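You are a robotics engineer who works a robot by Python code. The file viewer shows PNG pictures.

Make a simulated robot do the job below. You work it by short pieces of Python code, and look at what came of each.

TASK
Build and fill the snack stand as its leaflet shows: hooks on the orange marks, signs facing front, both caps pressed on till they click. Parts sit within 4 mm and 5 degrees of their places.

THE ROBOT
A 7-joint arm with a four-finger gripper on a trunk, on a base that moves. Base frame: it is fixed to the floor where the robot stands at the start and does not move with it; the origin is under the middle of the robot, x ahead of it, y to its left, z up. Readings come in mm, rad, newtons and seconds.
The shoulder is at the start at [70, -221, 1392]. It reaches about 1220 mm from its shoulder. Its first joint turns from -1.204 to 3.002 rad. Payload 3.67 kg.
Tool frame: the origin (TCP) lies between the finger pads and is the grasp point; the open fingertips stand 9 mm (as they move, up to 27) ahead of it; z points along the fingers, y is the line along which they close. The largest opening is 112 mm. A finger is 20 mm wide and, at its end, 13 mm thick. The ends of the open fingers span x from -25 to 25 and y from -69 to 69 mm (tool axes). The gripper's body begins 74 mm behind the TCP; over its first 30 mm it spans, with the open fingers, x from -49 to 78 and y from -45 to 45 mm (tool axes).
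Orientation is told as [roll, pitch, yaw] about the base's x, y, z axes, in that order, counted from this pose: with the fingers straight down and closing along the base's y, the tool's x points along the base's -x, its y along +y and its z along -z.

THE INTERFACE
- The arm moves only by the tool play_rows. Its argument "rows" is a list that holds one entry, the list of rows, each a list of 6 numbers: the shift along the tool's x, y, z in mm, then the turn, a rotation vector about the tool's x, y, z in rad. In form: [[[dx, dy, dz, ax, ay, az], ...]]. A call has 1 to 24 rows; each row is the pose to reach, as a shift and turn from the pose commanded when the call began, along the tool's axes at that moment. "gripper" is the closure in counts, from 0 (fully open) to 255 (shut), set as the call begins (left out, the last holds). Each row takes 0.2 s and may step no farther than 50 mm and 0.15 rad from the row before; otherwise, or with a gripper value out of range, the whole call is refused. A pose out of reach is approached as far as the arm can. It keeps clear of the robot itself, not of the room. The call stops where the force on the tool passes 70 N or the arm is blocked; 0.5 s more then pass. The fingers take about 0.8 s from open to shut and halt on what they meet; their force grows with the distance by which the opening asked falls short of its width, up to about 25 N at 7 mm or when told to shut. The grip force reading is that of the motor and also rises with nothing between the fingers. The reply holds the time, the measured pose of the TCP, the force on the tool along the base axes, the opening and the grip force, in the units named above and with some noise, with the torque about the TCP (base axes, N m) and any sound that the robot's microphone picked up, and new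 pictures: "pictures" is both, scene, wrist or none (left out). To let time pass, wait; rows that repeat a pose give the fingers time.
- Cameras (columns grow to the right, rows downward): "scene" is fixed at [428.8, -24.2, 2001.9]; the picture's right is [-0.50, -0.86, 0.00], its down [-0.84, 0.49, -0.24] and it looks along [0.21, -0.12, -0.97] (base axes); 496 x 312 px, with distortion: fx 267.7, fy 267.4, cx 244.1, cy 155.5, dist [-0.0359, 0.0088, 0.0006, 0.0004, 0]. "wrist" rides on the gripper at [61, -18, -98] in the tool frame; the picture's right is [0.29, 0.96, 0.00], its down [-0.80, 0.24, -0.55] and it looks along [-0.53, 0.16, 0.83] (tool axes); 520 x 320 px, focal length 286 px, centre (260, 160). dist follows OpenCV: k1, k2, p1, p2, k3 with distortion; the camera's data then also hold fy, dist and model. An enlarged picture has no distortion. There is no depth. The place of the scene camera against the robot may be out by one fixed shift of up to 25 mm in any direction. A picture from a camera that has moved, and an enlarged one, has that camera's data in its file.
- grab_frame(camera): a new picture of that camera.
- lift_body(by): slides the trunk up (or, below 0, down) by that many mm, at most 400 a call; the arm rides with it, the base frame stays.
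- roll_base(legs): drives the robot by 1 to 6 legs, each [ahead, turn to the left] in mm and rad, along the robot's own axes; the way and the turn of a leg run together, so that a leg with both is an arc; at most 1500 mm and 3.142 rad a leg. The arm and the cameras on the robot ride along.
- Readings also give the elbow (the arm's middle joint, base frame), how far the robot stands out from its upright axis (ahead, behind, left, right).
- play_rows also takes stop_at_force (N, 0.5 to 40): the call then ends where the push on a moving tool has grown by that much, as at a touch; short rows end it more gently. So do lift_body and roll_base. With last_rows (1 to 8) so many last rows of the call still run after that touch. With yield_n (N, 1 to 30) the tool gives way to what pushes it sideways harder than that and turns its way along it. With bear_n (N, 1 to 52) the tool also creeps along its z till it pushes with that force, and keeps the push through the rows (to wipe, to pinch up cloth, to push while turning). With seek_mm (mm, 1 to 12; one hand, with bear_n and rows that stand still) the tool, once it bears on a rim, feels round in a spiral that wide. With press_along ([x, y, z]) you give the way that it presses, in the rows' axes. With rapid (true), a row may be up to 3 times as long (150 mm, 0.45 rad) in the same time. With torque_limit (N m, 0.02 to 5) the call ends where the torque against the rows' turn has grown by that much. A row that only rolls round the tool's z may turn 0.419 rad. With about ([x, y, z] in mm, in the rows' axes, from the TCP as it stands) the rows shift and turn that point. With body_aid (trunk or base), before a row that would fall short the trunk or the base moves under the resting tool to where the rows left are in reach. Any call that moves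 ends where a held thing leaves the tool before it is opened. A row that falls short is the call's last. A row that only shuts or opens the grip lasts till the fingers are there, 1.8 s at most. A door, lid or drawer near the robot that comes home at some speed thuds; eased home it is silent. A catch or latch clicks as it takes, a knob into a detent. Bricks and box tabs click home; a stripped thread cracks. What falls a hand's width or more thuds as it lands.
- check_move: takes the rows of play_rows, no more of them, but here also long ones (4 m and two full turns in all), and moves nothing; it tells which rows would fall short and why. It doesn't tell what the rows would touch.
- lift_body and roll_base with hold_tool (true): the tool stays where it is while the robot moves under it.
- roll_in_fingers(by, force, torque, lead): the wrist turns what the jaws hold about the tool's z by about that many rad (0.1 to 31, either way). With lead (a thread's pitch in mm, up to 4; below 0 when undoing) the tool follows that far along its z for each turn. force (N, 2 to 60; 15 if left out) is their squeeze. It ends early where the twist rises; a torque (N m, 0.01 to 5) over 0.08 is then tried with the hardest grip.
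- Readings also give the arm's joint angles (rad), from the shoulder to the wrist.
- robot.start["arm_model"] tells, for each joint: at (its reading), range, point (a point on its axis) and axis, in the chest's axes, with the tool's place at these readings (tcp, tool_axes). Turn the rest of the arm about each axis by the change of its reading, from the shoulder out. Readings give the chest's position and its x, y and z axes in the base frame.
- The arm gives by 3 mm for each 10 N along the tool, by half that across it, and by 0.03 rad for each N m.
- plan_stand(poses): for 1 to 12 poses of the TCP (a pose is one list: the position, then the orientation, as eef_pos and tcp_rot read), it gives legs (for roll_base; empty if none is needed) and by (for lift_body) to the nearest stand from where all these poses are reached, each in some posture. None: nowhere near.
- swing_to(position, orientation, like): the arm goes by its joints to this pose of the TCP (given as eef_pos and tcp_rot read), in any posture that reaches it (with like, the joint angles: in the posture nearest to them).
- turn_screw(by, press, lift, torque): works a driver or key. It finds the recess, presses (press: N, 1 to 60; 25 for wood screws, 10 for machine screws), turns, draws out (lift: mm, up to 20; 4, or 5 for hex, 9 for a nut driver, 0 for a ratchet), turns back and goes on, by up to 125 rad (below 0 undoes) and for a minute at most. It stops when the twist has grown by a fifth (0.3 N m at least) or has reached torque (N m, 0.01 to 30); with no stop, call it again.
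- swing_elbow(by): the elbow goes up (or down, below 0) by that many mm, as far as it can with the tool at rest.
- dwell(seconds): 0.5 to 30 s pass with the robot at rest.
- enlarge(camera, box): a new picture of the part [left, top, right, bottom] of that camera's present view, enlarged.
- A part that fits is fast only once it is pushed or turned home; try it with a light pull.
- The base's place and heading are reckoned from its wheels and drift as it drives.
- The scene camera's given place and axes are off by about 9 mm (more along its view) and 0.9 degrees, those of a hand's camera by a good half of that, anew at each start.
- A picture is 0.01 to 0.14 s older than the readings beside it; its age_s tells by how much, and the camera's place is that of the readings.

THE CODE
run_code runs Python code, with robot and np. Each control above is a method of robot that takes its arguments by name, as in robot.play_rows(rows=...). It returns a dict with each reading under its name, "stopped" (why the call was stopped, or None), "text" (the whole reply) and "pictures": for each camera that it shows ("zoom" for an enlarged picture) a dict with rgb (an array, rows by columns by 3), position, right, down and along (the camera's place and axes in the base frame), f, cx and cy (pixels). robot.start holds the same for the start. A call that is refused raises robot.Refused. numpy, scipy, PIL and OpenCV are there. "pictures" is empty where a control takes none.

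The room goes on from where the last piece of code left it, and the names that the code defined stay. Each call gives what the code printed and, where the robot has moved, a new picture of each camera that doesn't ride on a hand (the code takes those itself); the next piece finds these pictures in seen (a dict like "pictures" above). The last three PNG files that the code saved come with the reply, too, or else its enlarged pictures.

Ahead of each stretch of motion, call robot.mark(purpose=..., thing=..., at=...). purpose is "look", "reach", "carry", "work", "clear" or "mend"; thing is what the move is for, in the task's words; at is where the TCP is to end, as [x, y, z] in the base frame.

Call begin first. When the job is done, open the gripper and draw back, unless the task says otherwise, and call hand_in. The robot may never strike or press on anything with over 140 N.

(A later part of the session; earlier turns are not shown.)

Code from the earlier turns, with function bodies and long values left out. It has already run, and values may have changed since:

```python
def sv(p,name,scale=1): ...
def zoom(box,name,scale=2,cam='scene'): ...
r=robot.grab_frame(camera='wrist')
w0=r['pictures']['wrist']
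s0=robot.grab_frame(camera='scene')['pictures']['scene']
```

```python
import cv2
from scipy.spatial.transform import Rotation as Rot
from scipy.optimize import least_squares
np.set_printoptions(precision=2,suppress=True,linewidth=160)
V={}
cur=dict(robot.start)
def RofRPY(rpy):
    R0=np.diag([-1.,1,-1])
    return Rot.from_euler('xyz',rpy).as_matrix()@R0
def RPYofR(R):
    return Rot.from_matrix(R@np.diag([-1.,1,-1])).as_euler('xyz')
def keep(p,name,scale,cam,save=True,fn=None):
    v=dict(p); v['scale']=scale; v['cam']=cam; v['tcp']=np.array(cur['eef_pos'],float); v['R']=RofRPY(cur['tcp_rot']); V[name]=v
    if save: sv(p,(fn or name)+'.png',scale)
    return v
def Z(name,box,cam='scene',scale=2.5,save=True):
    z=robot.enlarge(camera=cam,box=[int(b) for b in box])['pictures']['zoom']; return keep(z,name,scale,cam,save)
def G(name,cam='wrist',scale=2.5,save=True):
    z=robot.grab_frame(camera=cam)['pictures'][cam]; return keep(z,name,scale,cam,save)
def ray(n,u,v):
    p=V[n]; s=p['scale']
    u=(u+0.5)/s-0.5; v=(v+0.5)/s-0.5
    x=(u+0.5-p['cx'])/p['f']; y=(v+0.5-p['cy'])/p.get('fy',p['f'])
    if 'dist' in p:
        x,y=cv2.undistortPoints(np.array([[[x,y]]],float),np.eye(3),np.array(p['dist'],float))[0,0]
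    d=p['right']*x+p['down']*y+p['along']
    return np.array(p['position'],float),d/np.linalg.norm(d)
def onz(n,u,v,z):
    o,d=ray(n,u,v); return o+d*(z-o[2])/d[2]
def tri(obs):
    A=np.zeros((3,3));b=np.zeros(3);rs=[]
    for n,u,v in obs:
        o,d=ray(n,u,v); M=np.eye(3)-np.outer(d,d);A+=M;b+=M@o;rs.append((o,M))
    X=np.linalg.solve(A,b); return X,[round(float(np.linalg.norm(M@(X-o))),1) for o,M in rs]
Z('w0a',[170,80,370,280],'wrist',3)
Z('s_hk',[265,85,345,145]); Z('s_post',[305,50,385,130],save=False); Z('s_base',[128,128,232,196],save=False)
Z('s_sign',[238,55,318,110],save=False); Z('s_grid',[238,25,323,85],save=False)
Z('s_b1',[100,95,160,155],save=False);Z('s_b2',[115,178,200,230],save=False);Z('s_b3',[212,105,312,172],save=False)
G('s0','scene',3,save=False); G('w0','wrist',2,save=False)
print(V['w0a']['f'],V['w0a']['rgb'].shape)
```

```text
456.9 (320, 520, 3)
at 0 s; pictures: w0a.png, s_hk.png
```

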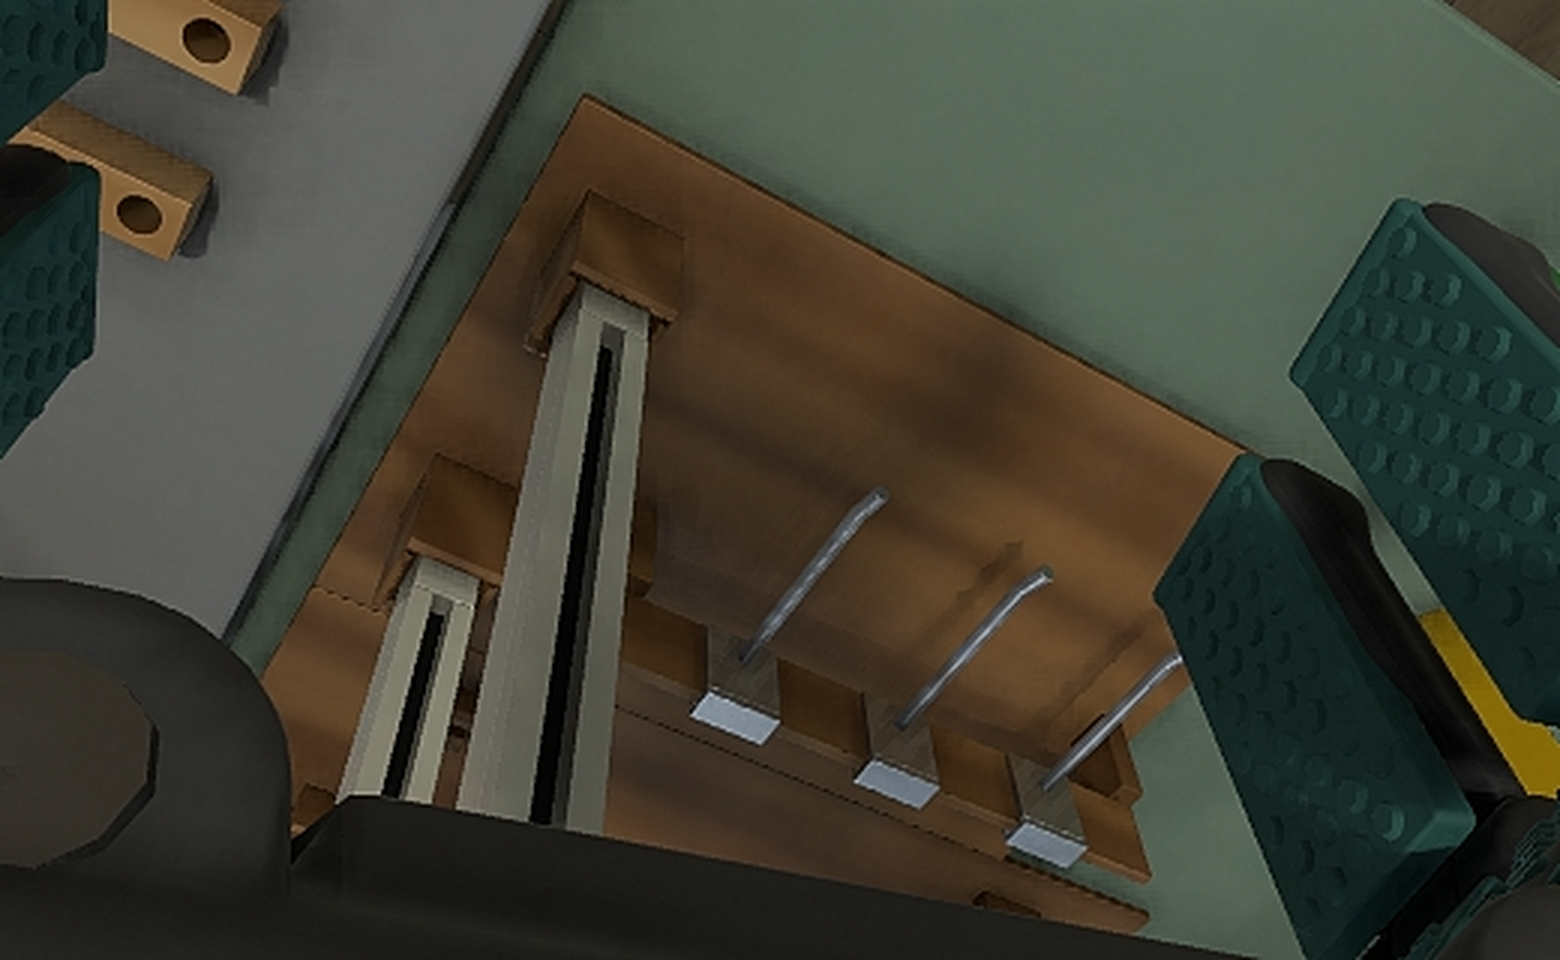

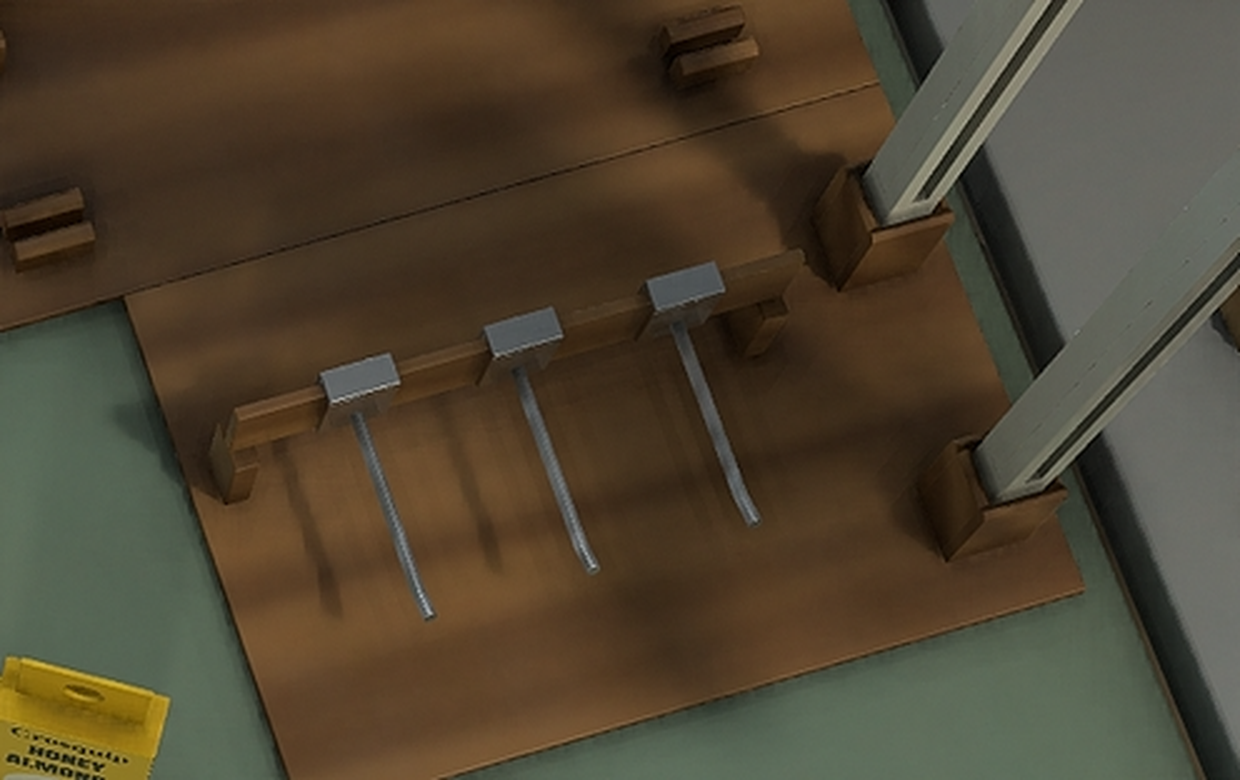

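```python
pairs={'boardcorner':[('w0a',585,96),('s_hk',1083,590)],
'hook3tip':[('w0a',881,494),('s_hk',754,521)],
'hook2tip':[('w0a',1046,573),('s_hk',593,570)],
'hk3 FL':[('w0a',780,721),('s_hk',656,306)],
'hk3 FR':[('w0a',708,692),('s_hk',724,288)],
'hk1 FL':[('w0a',1086,846),('s_hk',331,401)],
'hk1 FR':[('w0a',1021,823),('s_hk',399,382)],
'cup1 FLtop':[('w0a',678,319),('s_hk',984,513)],
'cup1 FRtop':[('w0a',572,264),('s_hk',1067,490)],
'cup1 FLbot':[('w0a',686,240),('s_hk',950,560)],
'seam':[('w0a',316,586),('s_hk',877,83)],
}
for k,o in pairs.items(): print(k,*tri(o))
```

```text
boardcorner [ 556.26 -645.46  767.88] [11.8, 11.8]
hook3tip [ 631.73 -527.17  828.19] [11.3, 11.3]
hook2tip [ 644.5  -465.91  831.56] [11.3, 11.3]
hk3 FL [ 716.25 -533.56  847.69] [10.4, 10.4]
hk3 FR [ 710.84 -559.76  846.03] [9.7, 9.7]
hk1 FL [ 741.77 -411.55  852.54] [11.0, 11.0]
hk1 FR [ 737.09 -437.48  851.14] [9.9, 9.9]
cup1 FLtop [ 593.54 -604.26  819.96] [11.6, 11.6]
cup1 FRtop [ 586.95 -638.15  814.72] [11.2, 11.2]
cup1 FLbot [ 590.12 -603.9   777.53] [12.0, 12.0]
seam [ 775.64 -698.6   766.54] [7.5, 7.5]
at 0 s; pictures: none, as the robot has not moved
```

```python
zt=762
for k,(n,u,v,z) in {'table FL':('s0',384,677,zt),'table FR':('s0',1063,474,zt),'table BL':('s0',314,302,zt),
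 'base FL':('s_base',215,716,zt+8),'base FR':('s_base',1134,458,zt+8),'base BR':('s_base',1020,43,zt+8),'base BL':('s_base',125,287,zt+8),
 'sockL bot FL':('s_base',160,409,zt+8),'sockL bot FR':('s_base',234,388,zt+8),'sockR bot FL':('s_base',970,186,zt+8),'sockR bot FR':('s_base',1042,167,zt+8),
 'sockL top':('s_base',148,334,zt+55),'sockR top':('s_base',984,104,zt+55),
 'slotL':('s_base',283,662,zt+18),'slotR':('s_base',1040,446,zt+18),
 'leaf BL':('s0',466,393,zt),'leaf BR':('s0',720,321,zt),
 'hdr bot L':('s_sign',235,440,zt+6),'hdr bot R':('s_sign',1112,218,zt+6),'strip botL':('s_sign',181,353,zt+6),
 'holder1L':('s_sign',282,465,zt+25),'holder1R':('s_sign',1050,252,zt+25),'holder2L':('s_sign',378,664,zt+25),'holder2R':('s_sign',1095,468,zt+25),
 'gridholdL':('s_grid',145,670,zt+6),'gridholdR':('s_grid',965,450,zt+6),
 }.items(): print(k,onz(n,u,v,z))
Z('s_gr',[350,95,425,150])
```

```text
table FL [678.52 436.53 762.  ]
table FR [ 419.47 -630.99  762.  ]
table BL [1303.61  286.57  762.  ]
base FL [782.99 301.63 770.  ]
base FR [688.27 -71.45 770.  ]
base BR [ 870.56 -117.82  770.  ]
base BL [965.1  257.83 770.  ]
sockL bot FL [910.04 267.23 770.  ]
sockL bot FR [902.67 236.92 770.  ]
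sockR bot FL [825.34 -68.91 770.  ]
sockR bot FR [817.34 -99.22 770.  ]
sockL top [922.19 247.28 817.  ]
sockR top [838.05 -88.86 817.  ]
slotL [786.04 266.07 780.  ]
slotR [709.98 -40.23 780.  ]
leaf BL [1023.3   132.37  762.  ]
leaf BR [ 923.12 -290.06  762.  ]
hdr bot L [ 995.19 -394.23  768.  ]
hdr bot R [ 909.46 -720.86  768.  ]
strip botL [1035.46 -395.07  768.  ]
holder1L [ 969.48 -398.03  787.  ]
holder1R [ 901.9  -682.91  787.  ]
holder2L [ 885.92 -387.67  787.  ]
holder2R [ 821.66 -648.79  787.  ]
gridholdL [1060.23 -389.34  768.  ]
gridholdR [ 977.05 -731.99  768.  ]
at 0 s; pictures: s_gr.png
```

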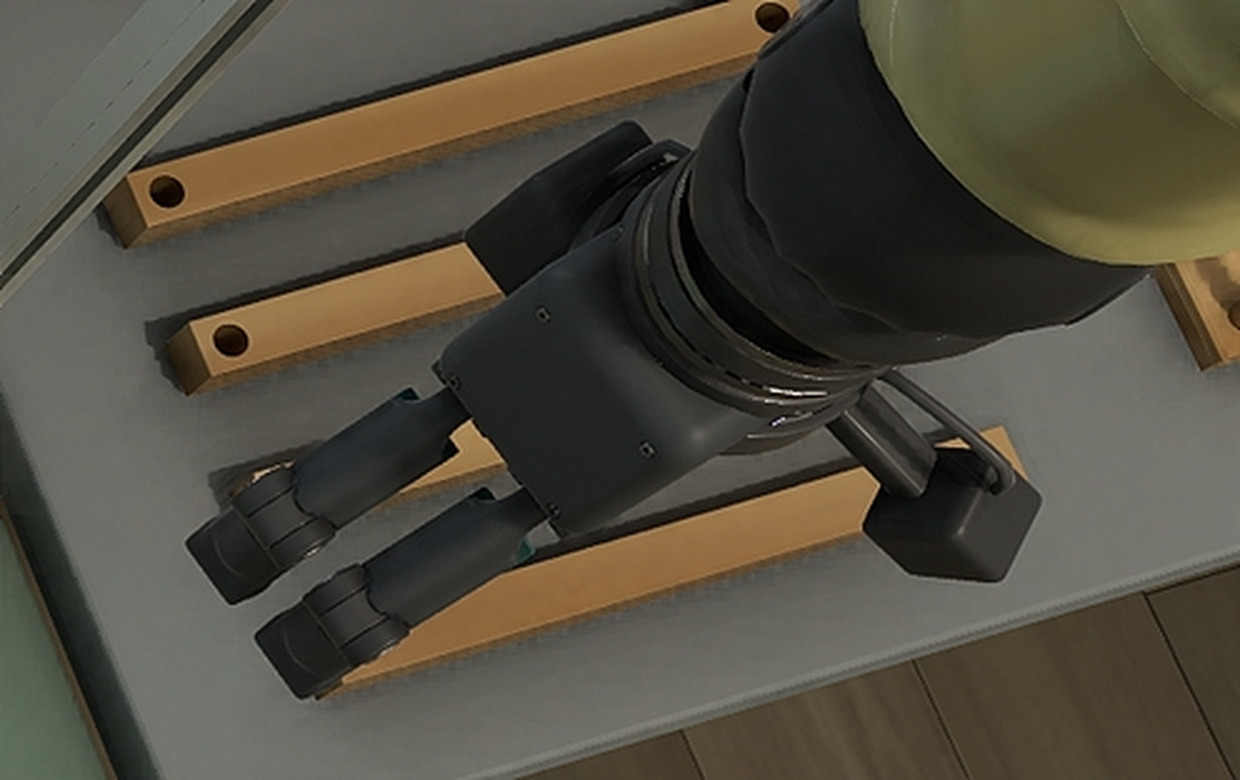

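```python
for i in range(4):
    r=robot.grab_frame(camera='wrist'); p=r['pictures']['wrist']; print(p['position'],np.round(p['along'],4).tolist(),p['right'].tolist(),r['taken'])
print(r['text'])
def vert(n,bot,top,z0):
    B=onz(n,*bot,z0); o,d=ray(n,*top)
    # closest point on vertical line
    t=np.dot(B[:2]-o[:2],d[:2])/np.dot(d[:2],d[:2]); P=o+t*d
    return B,P[2]-z0,np.linalg.norm(P[:2]-B[:2])
print('green1',vert('s_b1',(626,398),(506,294),zt))
print('red1',vert('s_b1',(781,346),(676,240),zt),vert('s_b1',(727,363),(618,259),zt))
print('red2',vert('s_b1',(714,651),(597,566),zt),vert('s_b1',(661,682),(540,601),zt))
print('yel1',vert('s_b2',(404,470),(272,455),zt),vert('s_b2',(340,507),(201,493),zt),vert('s_b2',(329,310),(192,282),zt))
print('red3',vert('s_b2',(1102,281),(1032,251),zt),vert('s_b2',(1098,212),(1030,175),zt))
print('sock',vert('s_base',(160,409),(115,386),zt+8),vert('s_base',(234,388),(196,364),zt+8),vert('s_base',(970,186),(956,152),zt+8))
print('hdr',vert('s_sign',(235,440),(238,338),zt+6),vert('s_sign',(1112,218),(1160,104),zt+6))
print('strip',vert('s_sign',(181,353),(181,303),zt+6))
print('cup',vert('s_hk',(950,560),(984,513),zt+6))
print('cap',vert('s_b2',(636,388),(619,386),zt),vert('s_b2',(677,311),(659,307),zt))
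for p in [(587,270),(659,307),(619,386),(545,349)]: print(onz('s_b2',*p,zt+18))
```

```text
[ 381.7 -643.7 1161.8] [0.5298, 0.1617, -0.8325] [-0.2888, 0.9574, 0.0021] 
[ 381.7 -643.7 1161.8] [0.5298, 0.1617, -0.8325] [-0.2888, 0.9574, 0.0021] 
[ 381.7 -643.7 1161.8] [0.5298, 0.1617, -0.8325] [-0.2888, 0.9574, 0.0021] 
[ 381.7 -643.7 1161.8] [0.5298, 0.1617, -0.8325] [-0.2888, 0.9574, 0.0021] 
taken
green1 (array([1113.63,  228.45,  762.  ]), np.float64(103.39113536369746), np.float64(0.5717552368661898))
red1 (array([1102.99,  168.06,  762.  ]), np.float64(101.85554273017578), np.float64(0.5513040810381077)) (array([1107.12,  188.96,  762.  ]), np.float64(101.26100855265258), np.float64(0.4768932453514088))
red2 (array([1004.29,  241.72,  762.  ]), np.float64(104.34991346813194), np.float64(0.22477396861244062)) (array([1003.27,  264.01,  762.  ]), np.float64(103.28127839132844), np.float64(0.06409429894275293))
yel1 (array([711.17, 349.44, 762.  ]), np.float64(103.14039021284839), np.float64(0.33874422330266035)) (array([710.93, 371.74, 762.  ]), np.float64(104.0750667734219), np.float64(0.2780958018972488)) (array([768.92, 348.87, 762.  ]), np.float64(102.71064792125526), np.float64(0.6122355249707578))
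red3 (array([652.51, 131.3 , 762.  ]), np.float64(103.50391994028246), np.float64(0.9089157221055937)) (array([672.71, 122.23, 762.  ]), np.float64(101.79414828002018), np.float64(0.36155056826932847))
sock (array([910.04, 267.23, 770.  ]), np.float64(46.192362780721396), np.float64(0.7514435759718741)) (array([902.67, 236.92, 770.  ]), np.float64(43.10125996266311), np.float64(0.1986121457988495)) (array([825.34, -68.91, 770.  ]), np.float64(48.3794583505769), np.float64(0.2171974085271908))
hdr (array([ 995.19, -394.23,  768.  ]), np.float64(71.02731620058671), np.float64(0.6773449242240879)) (array([ 909.46, -720.86,  768.  ]), np.float64(71.54946126739446), np.float64(1.2176717449211745))
strip (array([1035.46, -395.07,  768.  ]), np.float64(34.45396577352926), np.float64(0.3486732586999132))
cup (array([ 601.59, -616.43,  768.  ]), np.float64(45.63241966698661), np.float64(2.445169314489559))
cap (array([697.25, 274.88, 762.  ]), np.float64(16.65321749010627), np.float64(0.4786240194126466)) (array([712.55, 252.97, 762.  ]), np.float64(18.403432560022793), np.float64(0.3258206235433042))
[734.32 267.86 780.  ]
[712.41 253.3  780.  ]
[696.6  274.87 780.  ]
[718.68 289.95 780.  ]
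at 0 s; pictures: none, as the robot has not moved
```

```python
def vert2(n,bot,n2,top,z0):
    B=onz(n,*bot,z0); o,d=ray(n2,*top)
    t=np.dot(B[:2]-o[:2],d[:2])/np.dot(d[:2],d[:2]); P=o+t*d
    return B,P,np.linalg.norm(P[:2]-B[:2])
print('post1',vert2('s_hk',(997,503),'s_post',(801,398),813))
print('post1',vert2('s_hk',(1046,490),'s_post',(853,383),813))
print('post2',vert2('s_hk',(886,226),'s_post',(682,133),813))
print('post2',vert2('s_hk',(932,213),'s_post',(733,119),813))
print('grid',vert2('s_grid',(220,630),'s_grid',(200,280),768), vert2('s_grid',(892,455),'s_grid',(1050,52),768))
AM=robot.start['arm_model']
q_at=np.array(AM['at']); AX=np.array(AM['axis']); AX/=np.linalg.norm(AX,axis=1)[:,None]; PT=np.array(AM['point']); RNG=np.array(AM['range'])
TCP0=np.array(AM['tcp']); TR0=np.array(AM['tool_axes']).T
def fk(q,chest=(np.zeros(3),np.eye(3))):
    R=np.array(chest[1]);t=np.array(chest[0],float);pts=[];axs=[]
    for i in range(7):
        pts.append(R@PT[i]+t); axs.append(R@AX[i])
        Ri=Rot.from_rotvec(AX[i]*(q[i]-q_at[i])).as_matrix()
        t=R@(PT[i]-Ri@PT[i])+t; R=R@Ri
    return R@TCP0+t,R@TR0,np.array(pts),np.array(axs)
print(fk(np.zeros(7)))
Z('s_robot',[200,215,400,312],scale=2)
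Z('s_pt',[340,52,375,95],scale=2.5)
```

```text
post1 (array([ 604.83, -622.41,  813.  ]), array([ 605.46, -622.22, 1141.22]), np.float64(0.6620267374796487))
post1 (array([ 599.92, -640.88,  813.  ]), array([ 600.21, -640.8 , 1143.6 ]), np.float64(0.2938137030384549))
post2 (array([ 716.55, -650.  ,  813.  ]), array([ 717.75, -649.44, 1141.29]), np.float64(1.320334253037218))
post2 (array([ 712.22, -667.91,  813.  ]), array([ 712.07, -667.98, 1143.68]), np.float64(0.16578564155809836))
grid (array([1060.5 , -424.76,  768.  ]), array([1066.31, -415.29,  989.03]), np.float64(11.106585240497493)) (array([ 990.26, -704.73,  768.  ]), array([ 986.7 , -707.64, 1004.63]), np.float64(4.604141994003764))
(array([   69.88,  -221.29, -1221.3 ]), array([[-1., -0.,  0.],
       [-0.,  1., -0.],
       [-0., -0., -1.]]), array([[   69.7 ,  -135.3 ,     0.2 ],
       [   69.67,  -220.6 ,     0.29],
       [   69.68,  -220.68,  -155.73],
       [   33.21,  -220.88,  -519.79],
       [   69.81,  -220.99,  -673.41],
       [   69.9 ,  -221.16,  -999.8 ],
       [   69.88,  -221.2 , -1054.8 ]]), array([[ 0., -1.,  0.],
       [-1., -0., -0.],
       [ 0., -0., -1.],
       [ 0.,  1., -0.],
       [ 0., -0., -1.],
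       [ 0., -1.,  0.],
       [ 0., -0., -1.]]))
at 0 s; pictures: s_robot.png, s_pt.png
```

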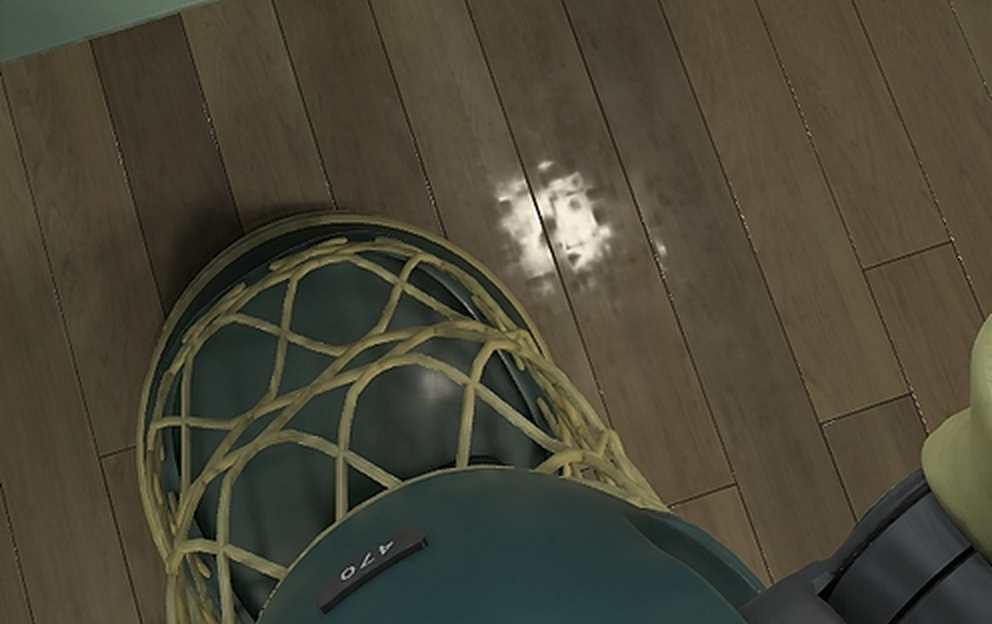

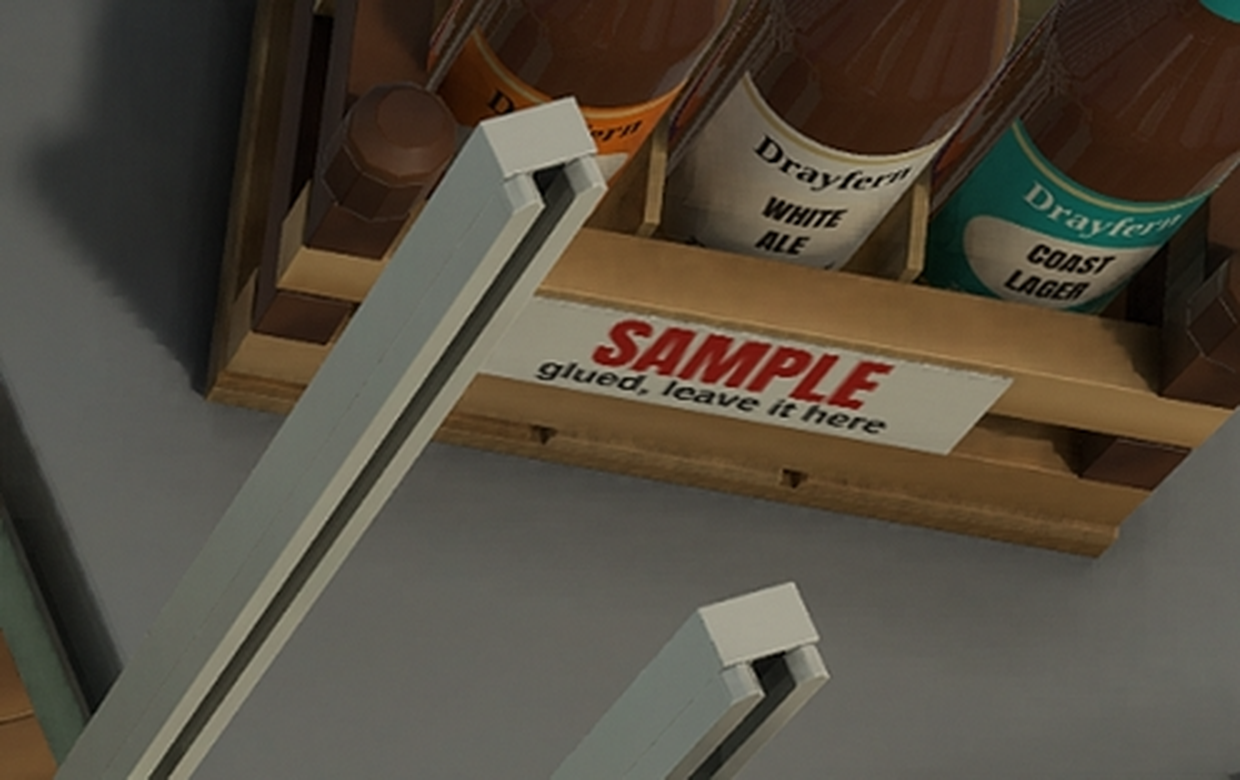

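```python
for z in (50,150,250):
    print(z,[onz('s_robot',*p,z)[:2] for p in [(137,430),(160,330),(240,240),(345,212),(450,245),(540,340),(650,490)]])
print('chest',[onz('s_robot',*p,1500)[:2] for p in [(262,620),(330,520),(470,465),(620,490),(750,590)]])
TH=np.radians(-14.2); O=np.array([678.5,436.5,0.])
def axes(th): return np.array([np.sin(th),-np.cos(th),0]),np.array([np.cos(th),np.sin(th),0])
EU,EV=axes(TH); EZ=np.array([0,0,1.])
def T2W(u,v,z): return O+EU*u+EV*v+EZ*z
def W2T(p): p=np.array(p,float); return np.array([(p-O)@EU,(p-O)@EV,p[2]])
def box(n,a,b,z):
    A=W2T(onz(n,*a,z));B=W2T(onz(n,*b,z)); d=B-A
    return (A+B)/2,np.linalg.norm(d),np.degrees(np.arctan2(d[1],d[0]))
tabs={'red1':('s_b1',(574,80),(604,210)),'green1':('s_b1',(312,301),(431,241)),'red2':('s_b1',(463,434),(513,541)),
'yel1':('s_b2',(114,311),(176,451)),'red3':('s_b2',(825,222),(984,203)),'green2':('s_b3',(131,39),(162,141)),'yel2':('s_b3',(294,292),(316,403)),'yel3':('s_b3',(581,356),(700,384)),'green3':('s_b3',(1017,507),(1067,604))}
for k,(n,a,b) in tabs.items(): print(k,*box(n,a,b,zt+133))
print('cap1',W2T(onz('s_b2',602,328,zt+18)),'cap2',W2T(onz('s_b1',438,222,zt+18)))
for k,p in {'leafBL':onz('s0',466,393,zt),'leafBR':onz('s0',720,321,zt),'tableBL':onz('s0',314,302,zt)}.items(): print(k,W2T(p))
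for z in (1000,1050,1100): print(z,W2T(onz('s0',377,222,z)),W2T(onz('s0',685,141,z)))
```

```text
50 [array([161.1 , 260.07]), array([257.9 , 168.31]), array([305.24,   9.75]), array([ 262.25, -139.98]), array([ 148.16, -245.71]), array([ -22.64, -285.9 ]), array([-258.89, -308.76])]
150 [array([174.81, 245.51]), array([266.66, 158.45]), array([311.57,   8.01]), array([ 270.79, -134.05]), array([ 162.53, -234.36]), array([   0.49, -272.49]), array([-223.66, -294.18])]
250 [array([188.53, 230.95]), array([275.41, 148.59]), array([317.9 ,   6.27]), array([ 279.32, -128.12]), array([ 176.91, -223.01]), array([  23.62, -259.08]), array([-188.43, -279.6 ])]
chest [array([285.68,  41.42]), array([300.56,   4.86]), array([290.69, -47.09]), array([257.29, -88.26]), array([ 208.52, -109.09])]
red1 [143.42 504.82 895.  ] 51.57481156596055 -88.33228103487968
green1 [ 62.95 478.85 895.  ] 44.41712982861819 13.957212527350059
red2 [ 88.38 389.42 895.  ] 43.942105522846596 -76.95216509108776
yel1 [ 56.62  78.44 895.  ] 44.92352649930453 -76.90691128378168
red3 [274.34  65.22 895.  ] 45.63372671753826 -9.243263758201062
green2 [541.72 354.62 895.  ] 43.930907643202076 -89.19395559960118
yel2 [572.21 237.75 895.  ] 44.66157350846532 -94.95157705407784
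yel3 [690.61 194.28 895.  ] 45.74618195258841 -30.015731813222494
green3 [811.87  84.59 895.  ] 40.57375581184299 -81.89931071097767
cap1 [150.72  76.36 780.  ] cap2 [ 44.38 554.95 780.  ]
leafBL [210.26 408.87 762.  ]
leafBR [644.35 415.37 762.  ]
tableBL [ -7.99 642.78 762.  ]
1000 [ 195.58  591.94 1000.  ] [ 646.66  596.   1000.  ]
1050 [ 211.17  555.95 1050.  ] [ 639.73  559.81 1050.  ]
1100 [ 226.75  519.97 1100.  ] [ 632.8   523.63 1100.  ]
at 0 s; pictures: none, as the robot has not moved
```

```python
for z in (1055,1065): print([onz('s_gr',*p,z) for p in [(185,543),(232,604),(254,638),(303,699)]])
# shift so that rays meet
def res(s):
    out=[]
    for k,o in pairs.items():
        o1,d1=ray(*o[0]);o2,d2=ray(*o[1]); n=np.cross(d1,d2);n/=np.linalg.norm(n); out.append((o2+s-o1)@n)
    o,d=ray('s_gr',243,621); P=np.array([444.2,-624.4+66,1056]); e=(P-o-s)-d*((P-o-s)@d)
    return np.r_[out,e*0.5,s*0.02]
sol=least_squares(res,np.zeros(3)); print(sol.x,sol.fun)
```

```text
[array([ 494.61, -553.77, 1055.  ]), array([ 474.34, -554.42, 1055.  ]), array([ 463.67, -553.81, 1055.  ]), array([ 443.39, -554.92, 1055.  ])]
[array([ 493.92, -548.17, 1065.  ]), array([ 473.85, -548.82, 1065.  ]), array([ 463.3 , -548.22, 1065.  ]), array([ 443.23, -549.32, 1065.  ])]
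[-26.55 -26.96 -43.77] [-0.24 -0.09  0.58 -0.7   0.08 -0.21  1.51 -0.86 -0.58 -0.96  0.46  1.8  -0.87  0.57 -0.53 -0.54 -0.88]
at 0 s; pictures: none, as the robot has not moved
```

```python
O=np.array([653.5,436.5,0.])
def Rtool(psi_rel,tilt=0.,flip=False):
    # psi_rel: heading the camera looks along, deg left of the table normal; tilt: fingers swung forward along that heading
    R=Rot.from_euler('z',TH+np.radians(psi_rel)).as_matrix()@Rot.from_euler('y',-np.radians(tilt)).as_matrix()@np.diag([-1.,1,-1])
    if flip: R=R@np.diag([-1.,-1,1])
    return R
def chest_of(uc,vc,h,z=1392): return T2W(uc,vc,z),Rot.from_euler('z',TH+np.radians(h)).as_matrix()
def ik(P,R,chest,q0,iters=80,w=0.0,qp=None):
    q=np.array(q0,float)
    for it in range(iters):
        p,Rr,pts,axs=fk(q,chest)
        e=np.r_[(P-p)/300,Rot.from_matrix(R@Rr.T).as_rotvec()]
        J=np.vstack([np.cross(axs,p-pts).T/300,axs.T])
        n=np.linalg.norm(e)
        if n<1e-4: break
        if n>0.3: e*=0.3/n
        q=q+J.T@np.linalg.solve(J@J.T+1e-3*np.eye(6),e)
        q=np.clip(q,RNG[:,0],RNG[:,1])
    return q,n
keyp={'post1':((1047,195,1130),Rtool(0)),'post2':((1050,310,1200),Rtool(0)),'sockL':((123,283,1200),Rtool(90)),'sockR':((470,283,1200),Rtool(-90)),
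'grid':((883,574,990),Rtool(90)),'gridins':((297,283,1400),Rtool(90)),'hdr':((896,535,835),Rtool(90)),'strip':((870,575,810),Rtool(-90)),'strip+':((870,575,810),Rtool(90)),
'slot':((297,140,815),Rtool(90)),'slot-':((297,140,815),Rtool(-90)),'cap2':((44,555,795),Rtool(-30)),'hook':((900,240,850),Rtool(0,25)),'hang':((190,250,900),Rtool(0,40)),'red1':((143,505,850),Rtool(-90,40)),'green1':((63,479,850),Rtool(14,40)),'yel1':((57,78,850),Rtool(103,40)),'green3':((812,85,850),Rtool(-82,40))}
rng=np.random.default_rng(0)
for st in [(280,-310,35),(330,-310,20)]:
    ch=chest_of(*st); print(st,'shoulder',W2T(fk(q_at,ch)[2][1]))
    for k,(p,R) in keyp.items():
        sols=[]
        for t in range(12):
            q,n=ik(T2W(*p),R,ch,np.array([1.2,0.6,0,1.3,0,0,0])+rng.normal(size=7)*[0.8,.4,1,.2,1,.5,1.5],iters=50)
            if n<1e-3: sols.append((np.min(np.minimum(q-RNG[:,0],RNG[:,1]-q)),q))
        sols.sort(key=lambda a:-a[0])
        print(' ',k,len(sols),(round(sols[0][0],2),sols[0][1],W2T(fk(sols[0][1],ch)[2][3]).round()) if sols else None)
```

```text
(280, -310, 35) shoulder [ 420.73 -126.37 1392.2 ]
  post1 9 (np.float64(0.75), array([ 2.21,  0.89, -1.62,  1.73, -1.92,  1.07,  1.21]), array([ 636.,  313., 1572.]))
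  post2 12 (np.float64(0.62), array([ 1.91,  0.83, -1.63,  1.55, -1.81,  1.38,  1.39]), array([ 578.,  358., 1503.]))
  sockL 7 (np.float64(0.28), array([ 2.32,  0.83,  0.74,  2.23, -1.3 , -1.12,  0.17]), array([ 558.,  320., 1624.]))
  sockR 9 (np.float64(0.07), array([ 2.86,  0.25, -0.7 ,  2.44, -0.  , -0.33,  1.45]), array([ 448.,   94., 1864.]))
  grid 12 (np.float64(0.87), array([ 1.65,  0.67, -1.13,  1.23, -1.81,  1.13,  0.35]), array([ 483.,  391., 1407.]))
  gridins 2 (np.float64(0.17), array([ 2.23,  1.34,  1.41,  2.28, -1.13, -1.83,  0.03]), array([ 757.,  262., 1482.]))
  hdr 9 (np.float64(0.97), array([ 1.52,  0.8 , -0.79,  1.14, -1.89,  0.89,  0.33]), array([ 547.,  377., 1349.]))
  strip 12 (np.float64(0.99), array([ 1.56,  0.89, -0.58,  1.02,  0.91, -0.77,  0.55]), array([ 586.,  367., 1360.]))
  strip+ 12 (np.float64(0.99), array([ 1.76,  1.39,  0.24,  1.02, -0.7 , -0.71, -1.78]), array([ 779.,  252., 1377.]))
  slot 12 (np.float64(0.18), array([ 0.23,  1.15,  2.08,  2.33, -2.43, -1.36,  0.18]), array([ 758.,  199., 1163.]))
  slot- 12 (np.float64(0.18), array([ 1.76, -0.04, -0.15,  2.33, -0.27,  0.59,  2.42]), array([ 113.,  290., 1455.]))
  cap2 9 (np.float64(0.61), array([ 1.69,  0.21,  0.15,  1.21, -0.37, -0.51,  1.27]), array([ 214.,  351., 1418.]))
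  hook 9 (np.float64(0.63), array([ 2.21,  1.17, -1.07,  1.88, -1.09,  0.83,  0.4 ]), array([ 736.,  279., 1484.]))
  hang 12 (np.float64(0.18), array([ 0.57,  0.95,  1.81,  2.34,  0.11,  1.77, -1.25]), array([ 645.,  258., 1120.]))
  red1 5 (np.float64(0.7), array([ 1.64,  0.35,  0.5 ,  1.28,  1.89,  1.3 , -0.21]), array([ 270.,  373., 1396.]))
  green1 4 (np.float64(0.71), array([ 1.78,  0.37,  0.34,  1.8 ,  0.49,  0.83, -0.57]), array([ 289.,  373., 1460.]))
  yel1 10 (np.float64(0.26), array([ 1.26,  0.84,  0.93,  2.26,  0.16,  0.56, -2.2 ]), array([ 525.,  367., 1260.]))
  green3 11 (np.float64(0.24), array([ 0.99,  0.07, -0.78,  2.27, -0.2 ,  0.93,  2.38]), array([ 233.,  252., 1087.]))
(330, -310, 20) shoulder [ 513.46 -169.05 1392.2 ]
  post1 7 (np.float64(0.63), array([ 1.83,  0.46, -1.41,  1.89, -1.72,  1.24,  1.19]), array([ 611.,  331., 1503.]))
  post2 10 (np.float64(0.82), array([ 2.07,  0.42, -1.37,  1.69, -2.02,  1.14,  1.53]), array([ 606.,  297., 1607.]))
  sockL 7 (np.float64(0.5), array([ 2.22,  0.39,  0.87,  2.01, -1.13, -1.  ,  0.05]), array([ 536.,  272., 1669.]))
  sockR 8 (np.float64(0.16), array([ 2.79,  0.38, -0.1 ,  2.35, -0.71, -0.49,  2.34]), array([ 627.,   87., 1832.]))
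  grid 10 (np.float64(0.94), array([ 2.01,  1.3 ,  0.58,  1.27, -1.26, -1.07, -1.39]), array([ 925.,  148., 1432.]))
  gridins 4 (np.float64(0.39), array([ 2.52,  0.8 ,  0.94,  2.13, -0.98, -1.38, -0.16]), array([ 761.,  178., 1692.]))
  hdr 12 (np.float64(1.16), array([ 1.66,  1.23,  0.62,  1.19, -1.13, -0.8 , -1.46]), array([ 902.,  178., 1380.]))
  strip 11 (np.float64(1.02), array([ 1.69,  0.74, -0.19,  1.06,  0.19, -0.61,  1.02]), array([ 715.,  312., 1403.]))
  strip+ 11 (np.float64(1.02), array([ 1.71,  0.86,  0.03,  1.06, -0.23, -0.62, -1.89]), array([ 766.,  287., 1403.]))
  slot 6 (np.float64(0.31), array([ 1.83, -0.08,  0.18,  2.2 ,  0.4 ,  0.39, -1.47]), array([ 296.,  294., 1493.]))
  slot- 7 (np.float64(0.31), array([ 1.83, -0.05,  0.19,  2.2 ,  0.44,  0.4 ,  1.61]), array([ 306.,  299., 1491.]))
  cap2 5 (np.float64(0.43), array([ 1.48,  0.03,  0.64,  0.85, -0.9 , -0.85,  1.48]), array([ 333.,  314., 1317.]))
  hook 11 (np.float64(0.52), array([ 0.18,  1.84,  1.78,  2.  , -0.08,  0.31, -1.11]), array([ 997.,   -5., 1497.]))
  hang 9 (np.float64(0.35), array([ 1.84, -0.04,  0.45,  2.17,  0.71,  1.19, -0.21]), array([ 304.,  297., 1497.]))
  red1 5 (np.float64(0.38), array([ 1.52, -0.03,  0.61,  0.94,  1.91,  1.45, -0.36]), array([ 304.,  305., 1335.]))
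  green1 7 (np.float64(0.85), array([ 1.2 ,  0.44,  1.34,  1.58,  0.45,  1.15, -1.48]), array([ 540.,  318., 1208.]))
  yel1 11 (np.float64(0.42), array([ 1.68,  0.07,  0.5 ,  2.1 , -0.39,  0.5 , -1.12]), array([ 355.,  327., 1419.]))
  green3 9 (np.float64(0.19), array([ 1.29, -0.18, -0.72,  2.32, -0.04,  0.72,  2.08]), array([ 283.,  266., 1221.]))
at 0 s; pictures: none, as the robot has not moved
```

```python
from scipy.spatial.transform import Slerp
LOG=[]
def upd(r,quiet=False):
    global cur
    cur=r; LOG.append({k:v for k,v in r.items() if k!='pictures'})
    if not quiet: show()
    return r
def pose(): return np.array(cur['eef_pos'],float),RofRPY(cur['tcp_rot'])
def show():
    r=cur; extra=[l for l in r['text'].split('\n') if not any(l.startswith(k) for k in ('clock','eef_pos','tcp_rot','wrist_force','wrist_torque','gripper_width','grasp_force','joint angles','elbow','trunk travel','robot x','stands out','chest','at '))]
    print('t',r['clock'],'T',W2T(r['eef_pos']).round(1),'rot',r['tcp_rot'],'F',r['wrist_force'],'Tq',r['wrist_torque'],'w',r['gripper_width'],'gf',r['grasp_force'],'| q',r['joint angles'],'elb',W2T(r['elbow']).round(),'chz',r['chest position'][2],'stop',r['stopped'],extra)
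def dense(wps,blend=60):
    # wps: list of (P,R); polyline with rounded corners
    Ps=[np.array(w[0],float) for w in wps]; Rs=Rot.from_matrix([w[1] for w in wps]); sl=Slerp(np.arange(len(wps)),Rs)
    n=len(wps)-1; L=[np.linalg.norm(Ps[i+1]-Ps[i]) for i in range(n)]
    bl=[0]+[ (wps[i][2] if len(wps[i])>2 else blend) for i in range(1,n)]+[0]
    def lin(t):
        i=min(int(t),n-1); return Ps[i]+(Ps[i+1]-Ps[i])*(t-i)
    out=[];t0=0
    for i in range(1,n+1):
        fa=min(0.5 if i>1 else 0.9,bl[i]/max(L[i-1],1e-6)) if i<n else 0; 
        for t in np.linspace(t0,i-fa,60): out.append((lin(t),t))
        if i<n:
            fb=min(0.5 if i<n-1 else 0.9,bl[i]/max(L[i],1e-6)); A=lin(i-fa);B=Ps[i];C=lin(i+fb)
            for s in np.linspace(0,1,40): out.append(((1-s)**2*A+2*s*(1-s)*B+s*s*C,(1-s)**2*(i-fa)+2*s*(1-s)*i+s*s*(i+fb)))
            t0=i+fb
    return np.array([o[0] for o in out]),sl(np.clip([o[1] for o in out],0,n))
def plan(wps,v=44,w=0.13,blend=60,start=None,ease=True):
    st=start or pose()
    P,R=dense([st]+list(wps),blend)
    ds=np.maximum(np.linalg.norm(np.diff(P,axis=0),axis=1)/v,(R[:-1].inv()*R[1:]).magnitude()/w)+1e-9
    S=np.r_[0,np.cumsum(ds)]; tot=S[-1]
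    N=1
    while True:
        wt=np.array([min(1,0.5*(i+1),0.35*(N-i)) for i in range(N)]) if ease else np.ones(N)
        if wt.sum()>=tot: break
        N+=1
    ss=np.cumsum(wt)/wt.sum()*tot
    sl=Slerp(S,R); ss=np.clip(ss,0,tot)
    return [(np.array([np.interp(s,S,P[:,k]) for k in range(3)]),sl(s).as_matrix()) for s in ss]
def torows(ps,st):
    P0,R0=st
    return [[float(x) for x in np.r_[R0.T@(P-P0),Rot.from_matrix(R0.T@R).as_rotvec()]] for P,R in ps]
def play(ps,gripper=None,quiet=False,**kw):
    st=pose(); n=int(np.ceil(len(ps)/24)); sz=int(np.ceil(len(ps)/n))
    for i in range(0,len(ps),sz):
        part=ps[i:i+sz]; a=dict(kw)
        if gripper is not None: a['gripper']=int(gripper)
        r=robot.play_rows(rows=[torows(part,st)],**a); upd(r,quiet or (i+sz<len(ps) and not r['stopped']))
        if r['stopped']: break
        st=part[-1]
    return r
def go(wps,gripper=None,v=44,w=0.13,blend=60,ease=True,quiet=False,**kw):
    return play(plan(wps,v,w,blend,ease=ease),gripper,quiet,**kw)
def mark(purpose,thing,at): robot.mark(purpose=purpose,thing=thing,at=[float(x) for x in at])
def chest_now(): return np.array(cur['chest position'],float),np.array(cur['chest axes'],float).T
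def legs_end(legs,st):
    u,v,h=st;h=np.radians(h)
    for a,t in legs:
        c=a*np.sinc(t/2/np.pi); u-=c*np.sin(h+t/2); v+=c*np.cos(h+t/2); h+=t
    return np.array([u,v,np.degrees(h)])
c0=W2T([0,0,0]); 
sol=least_squares(lambda x: legs_end([[60,x[0]],[x[1],0],[60,x[2]]],(c0[0],c0[1],14.2))-[305,-325,23],[0.8,240,-0.6]); print(c0,sol.x)
P,R=pose(); tgt=P+[-20,20,200]
mark('reach','first post (lift the hand over the posts to drive closer)',tgt)
go([(tgt,R)])
G('w1',scale=2)
```

```text
[ 583.47 -526.46    0.  ] [  0.82 231.92  -0.67]
t 1.9 T [1064.2   33.7 1263.4] rot [0.001, 0.0, 0.0] F [-0.5, -0.1, 0.1] Tq [0.0, 0.01, -0.01] w 111.9 gf 0.0 | q [2.677, 0.096, -0.915, 2.176, 0.513, -0.665, -1.297] elb [ 797. -142. 1841.] chz 1392.9 stop None ["joints allow a turn about the tool's z of: [4.887, -2.269]"]
at 2 s; pictures: scene, w1.png
```

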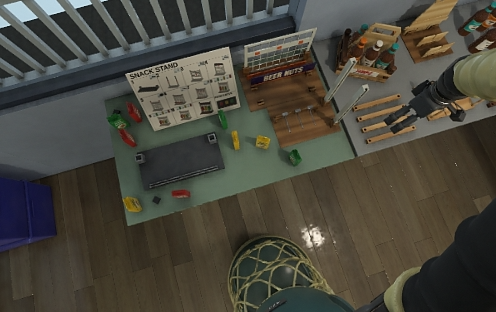

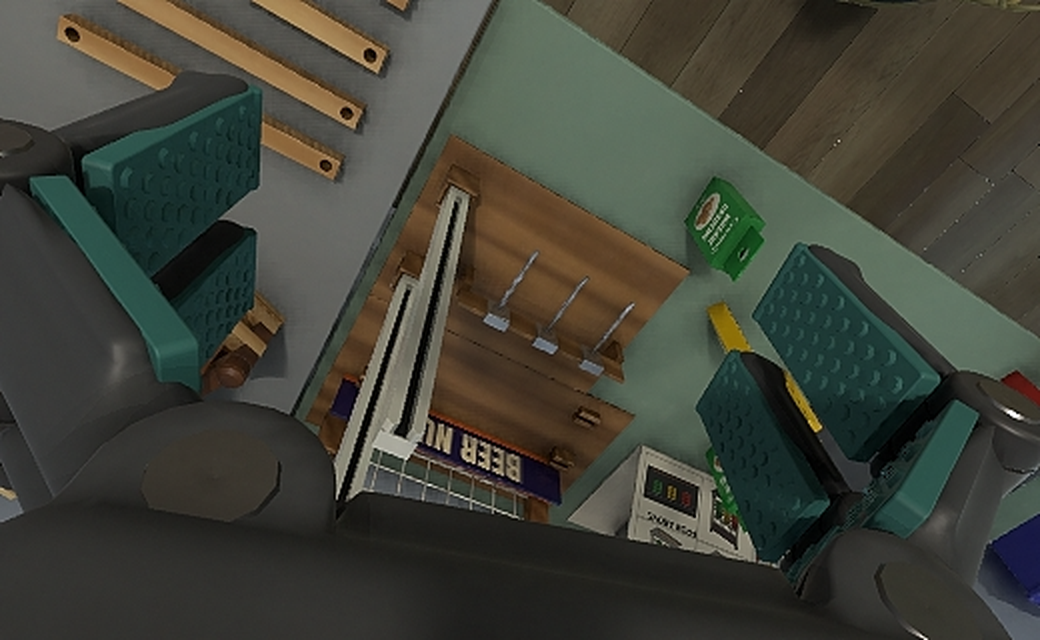

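```python
print(cur['text'])
Z('w1a',[160,60,360,190],'wrist',3)
Z('w1b',[160,160,340,270],'wrist',3)
Z('s_gr1',[375,80,455,140])
Z('w1c',[300,70,400,170],'wrist',3,save=False)
```

```text
clock: 1.9
eef_pos: [425.1, -603.4, 1263.4]
tcp_rot: [0.001, 0.0, 0.0]
wrist_force: [-0.5, -0.1, 0.1]
wrist_torque: [0.0, 0.01, -0.01]
gripper_width: 111.9
grasp_force: 0.0
joint angles: [2.677, 0.096, -0.915, 2.176, 0.513, -0.665, -1.297]
elbow: [320.2, -301.4, 1841.0]
joints allow a turn about the tool's z of: [4.887, -2.269]
trunk travel left (down, up): [-840.0, 0.0]
robot x, y, heading: [2.6, -4.5, 0.0]
stands out: [483.0, 280.0, 300.0, 683.0]
chest position: [-0.2, -0.2, 1392.9]
chest axes: [[1.0, -0.0001, -0.0003], [0.0001, 1.0, 0.0], [0.0003, 0.0, 1.0]]
at 2 s; pictures: w1a.png, w1b.png, s_gr1.png
```

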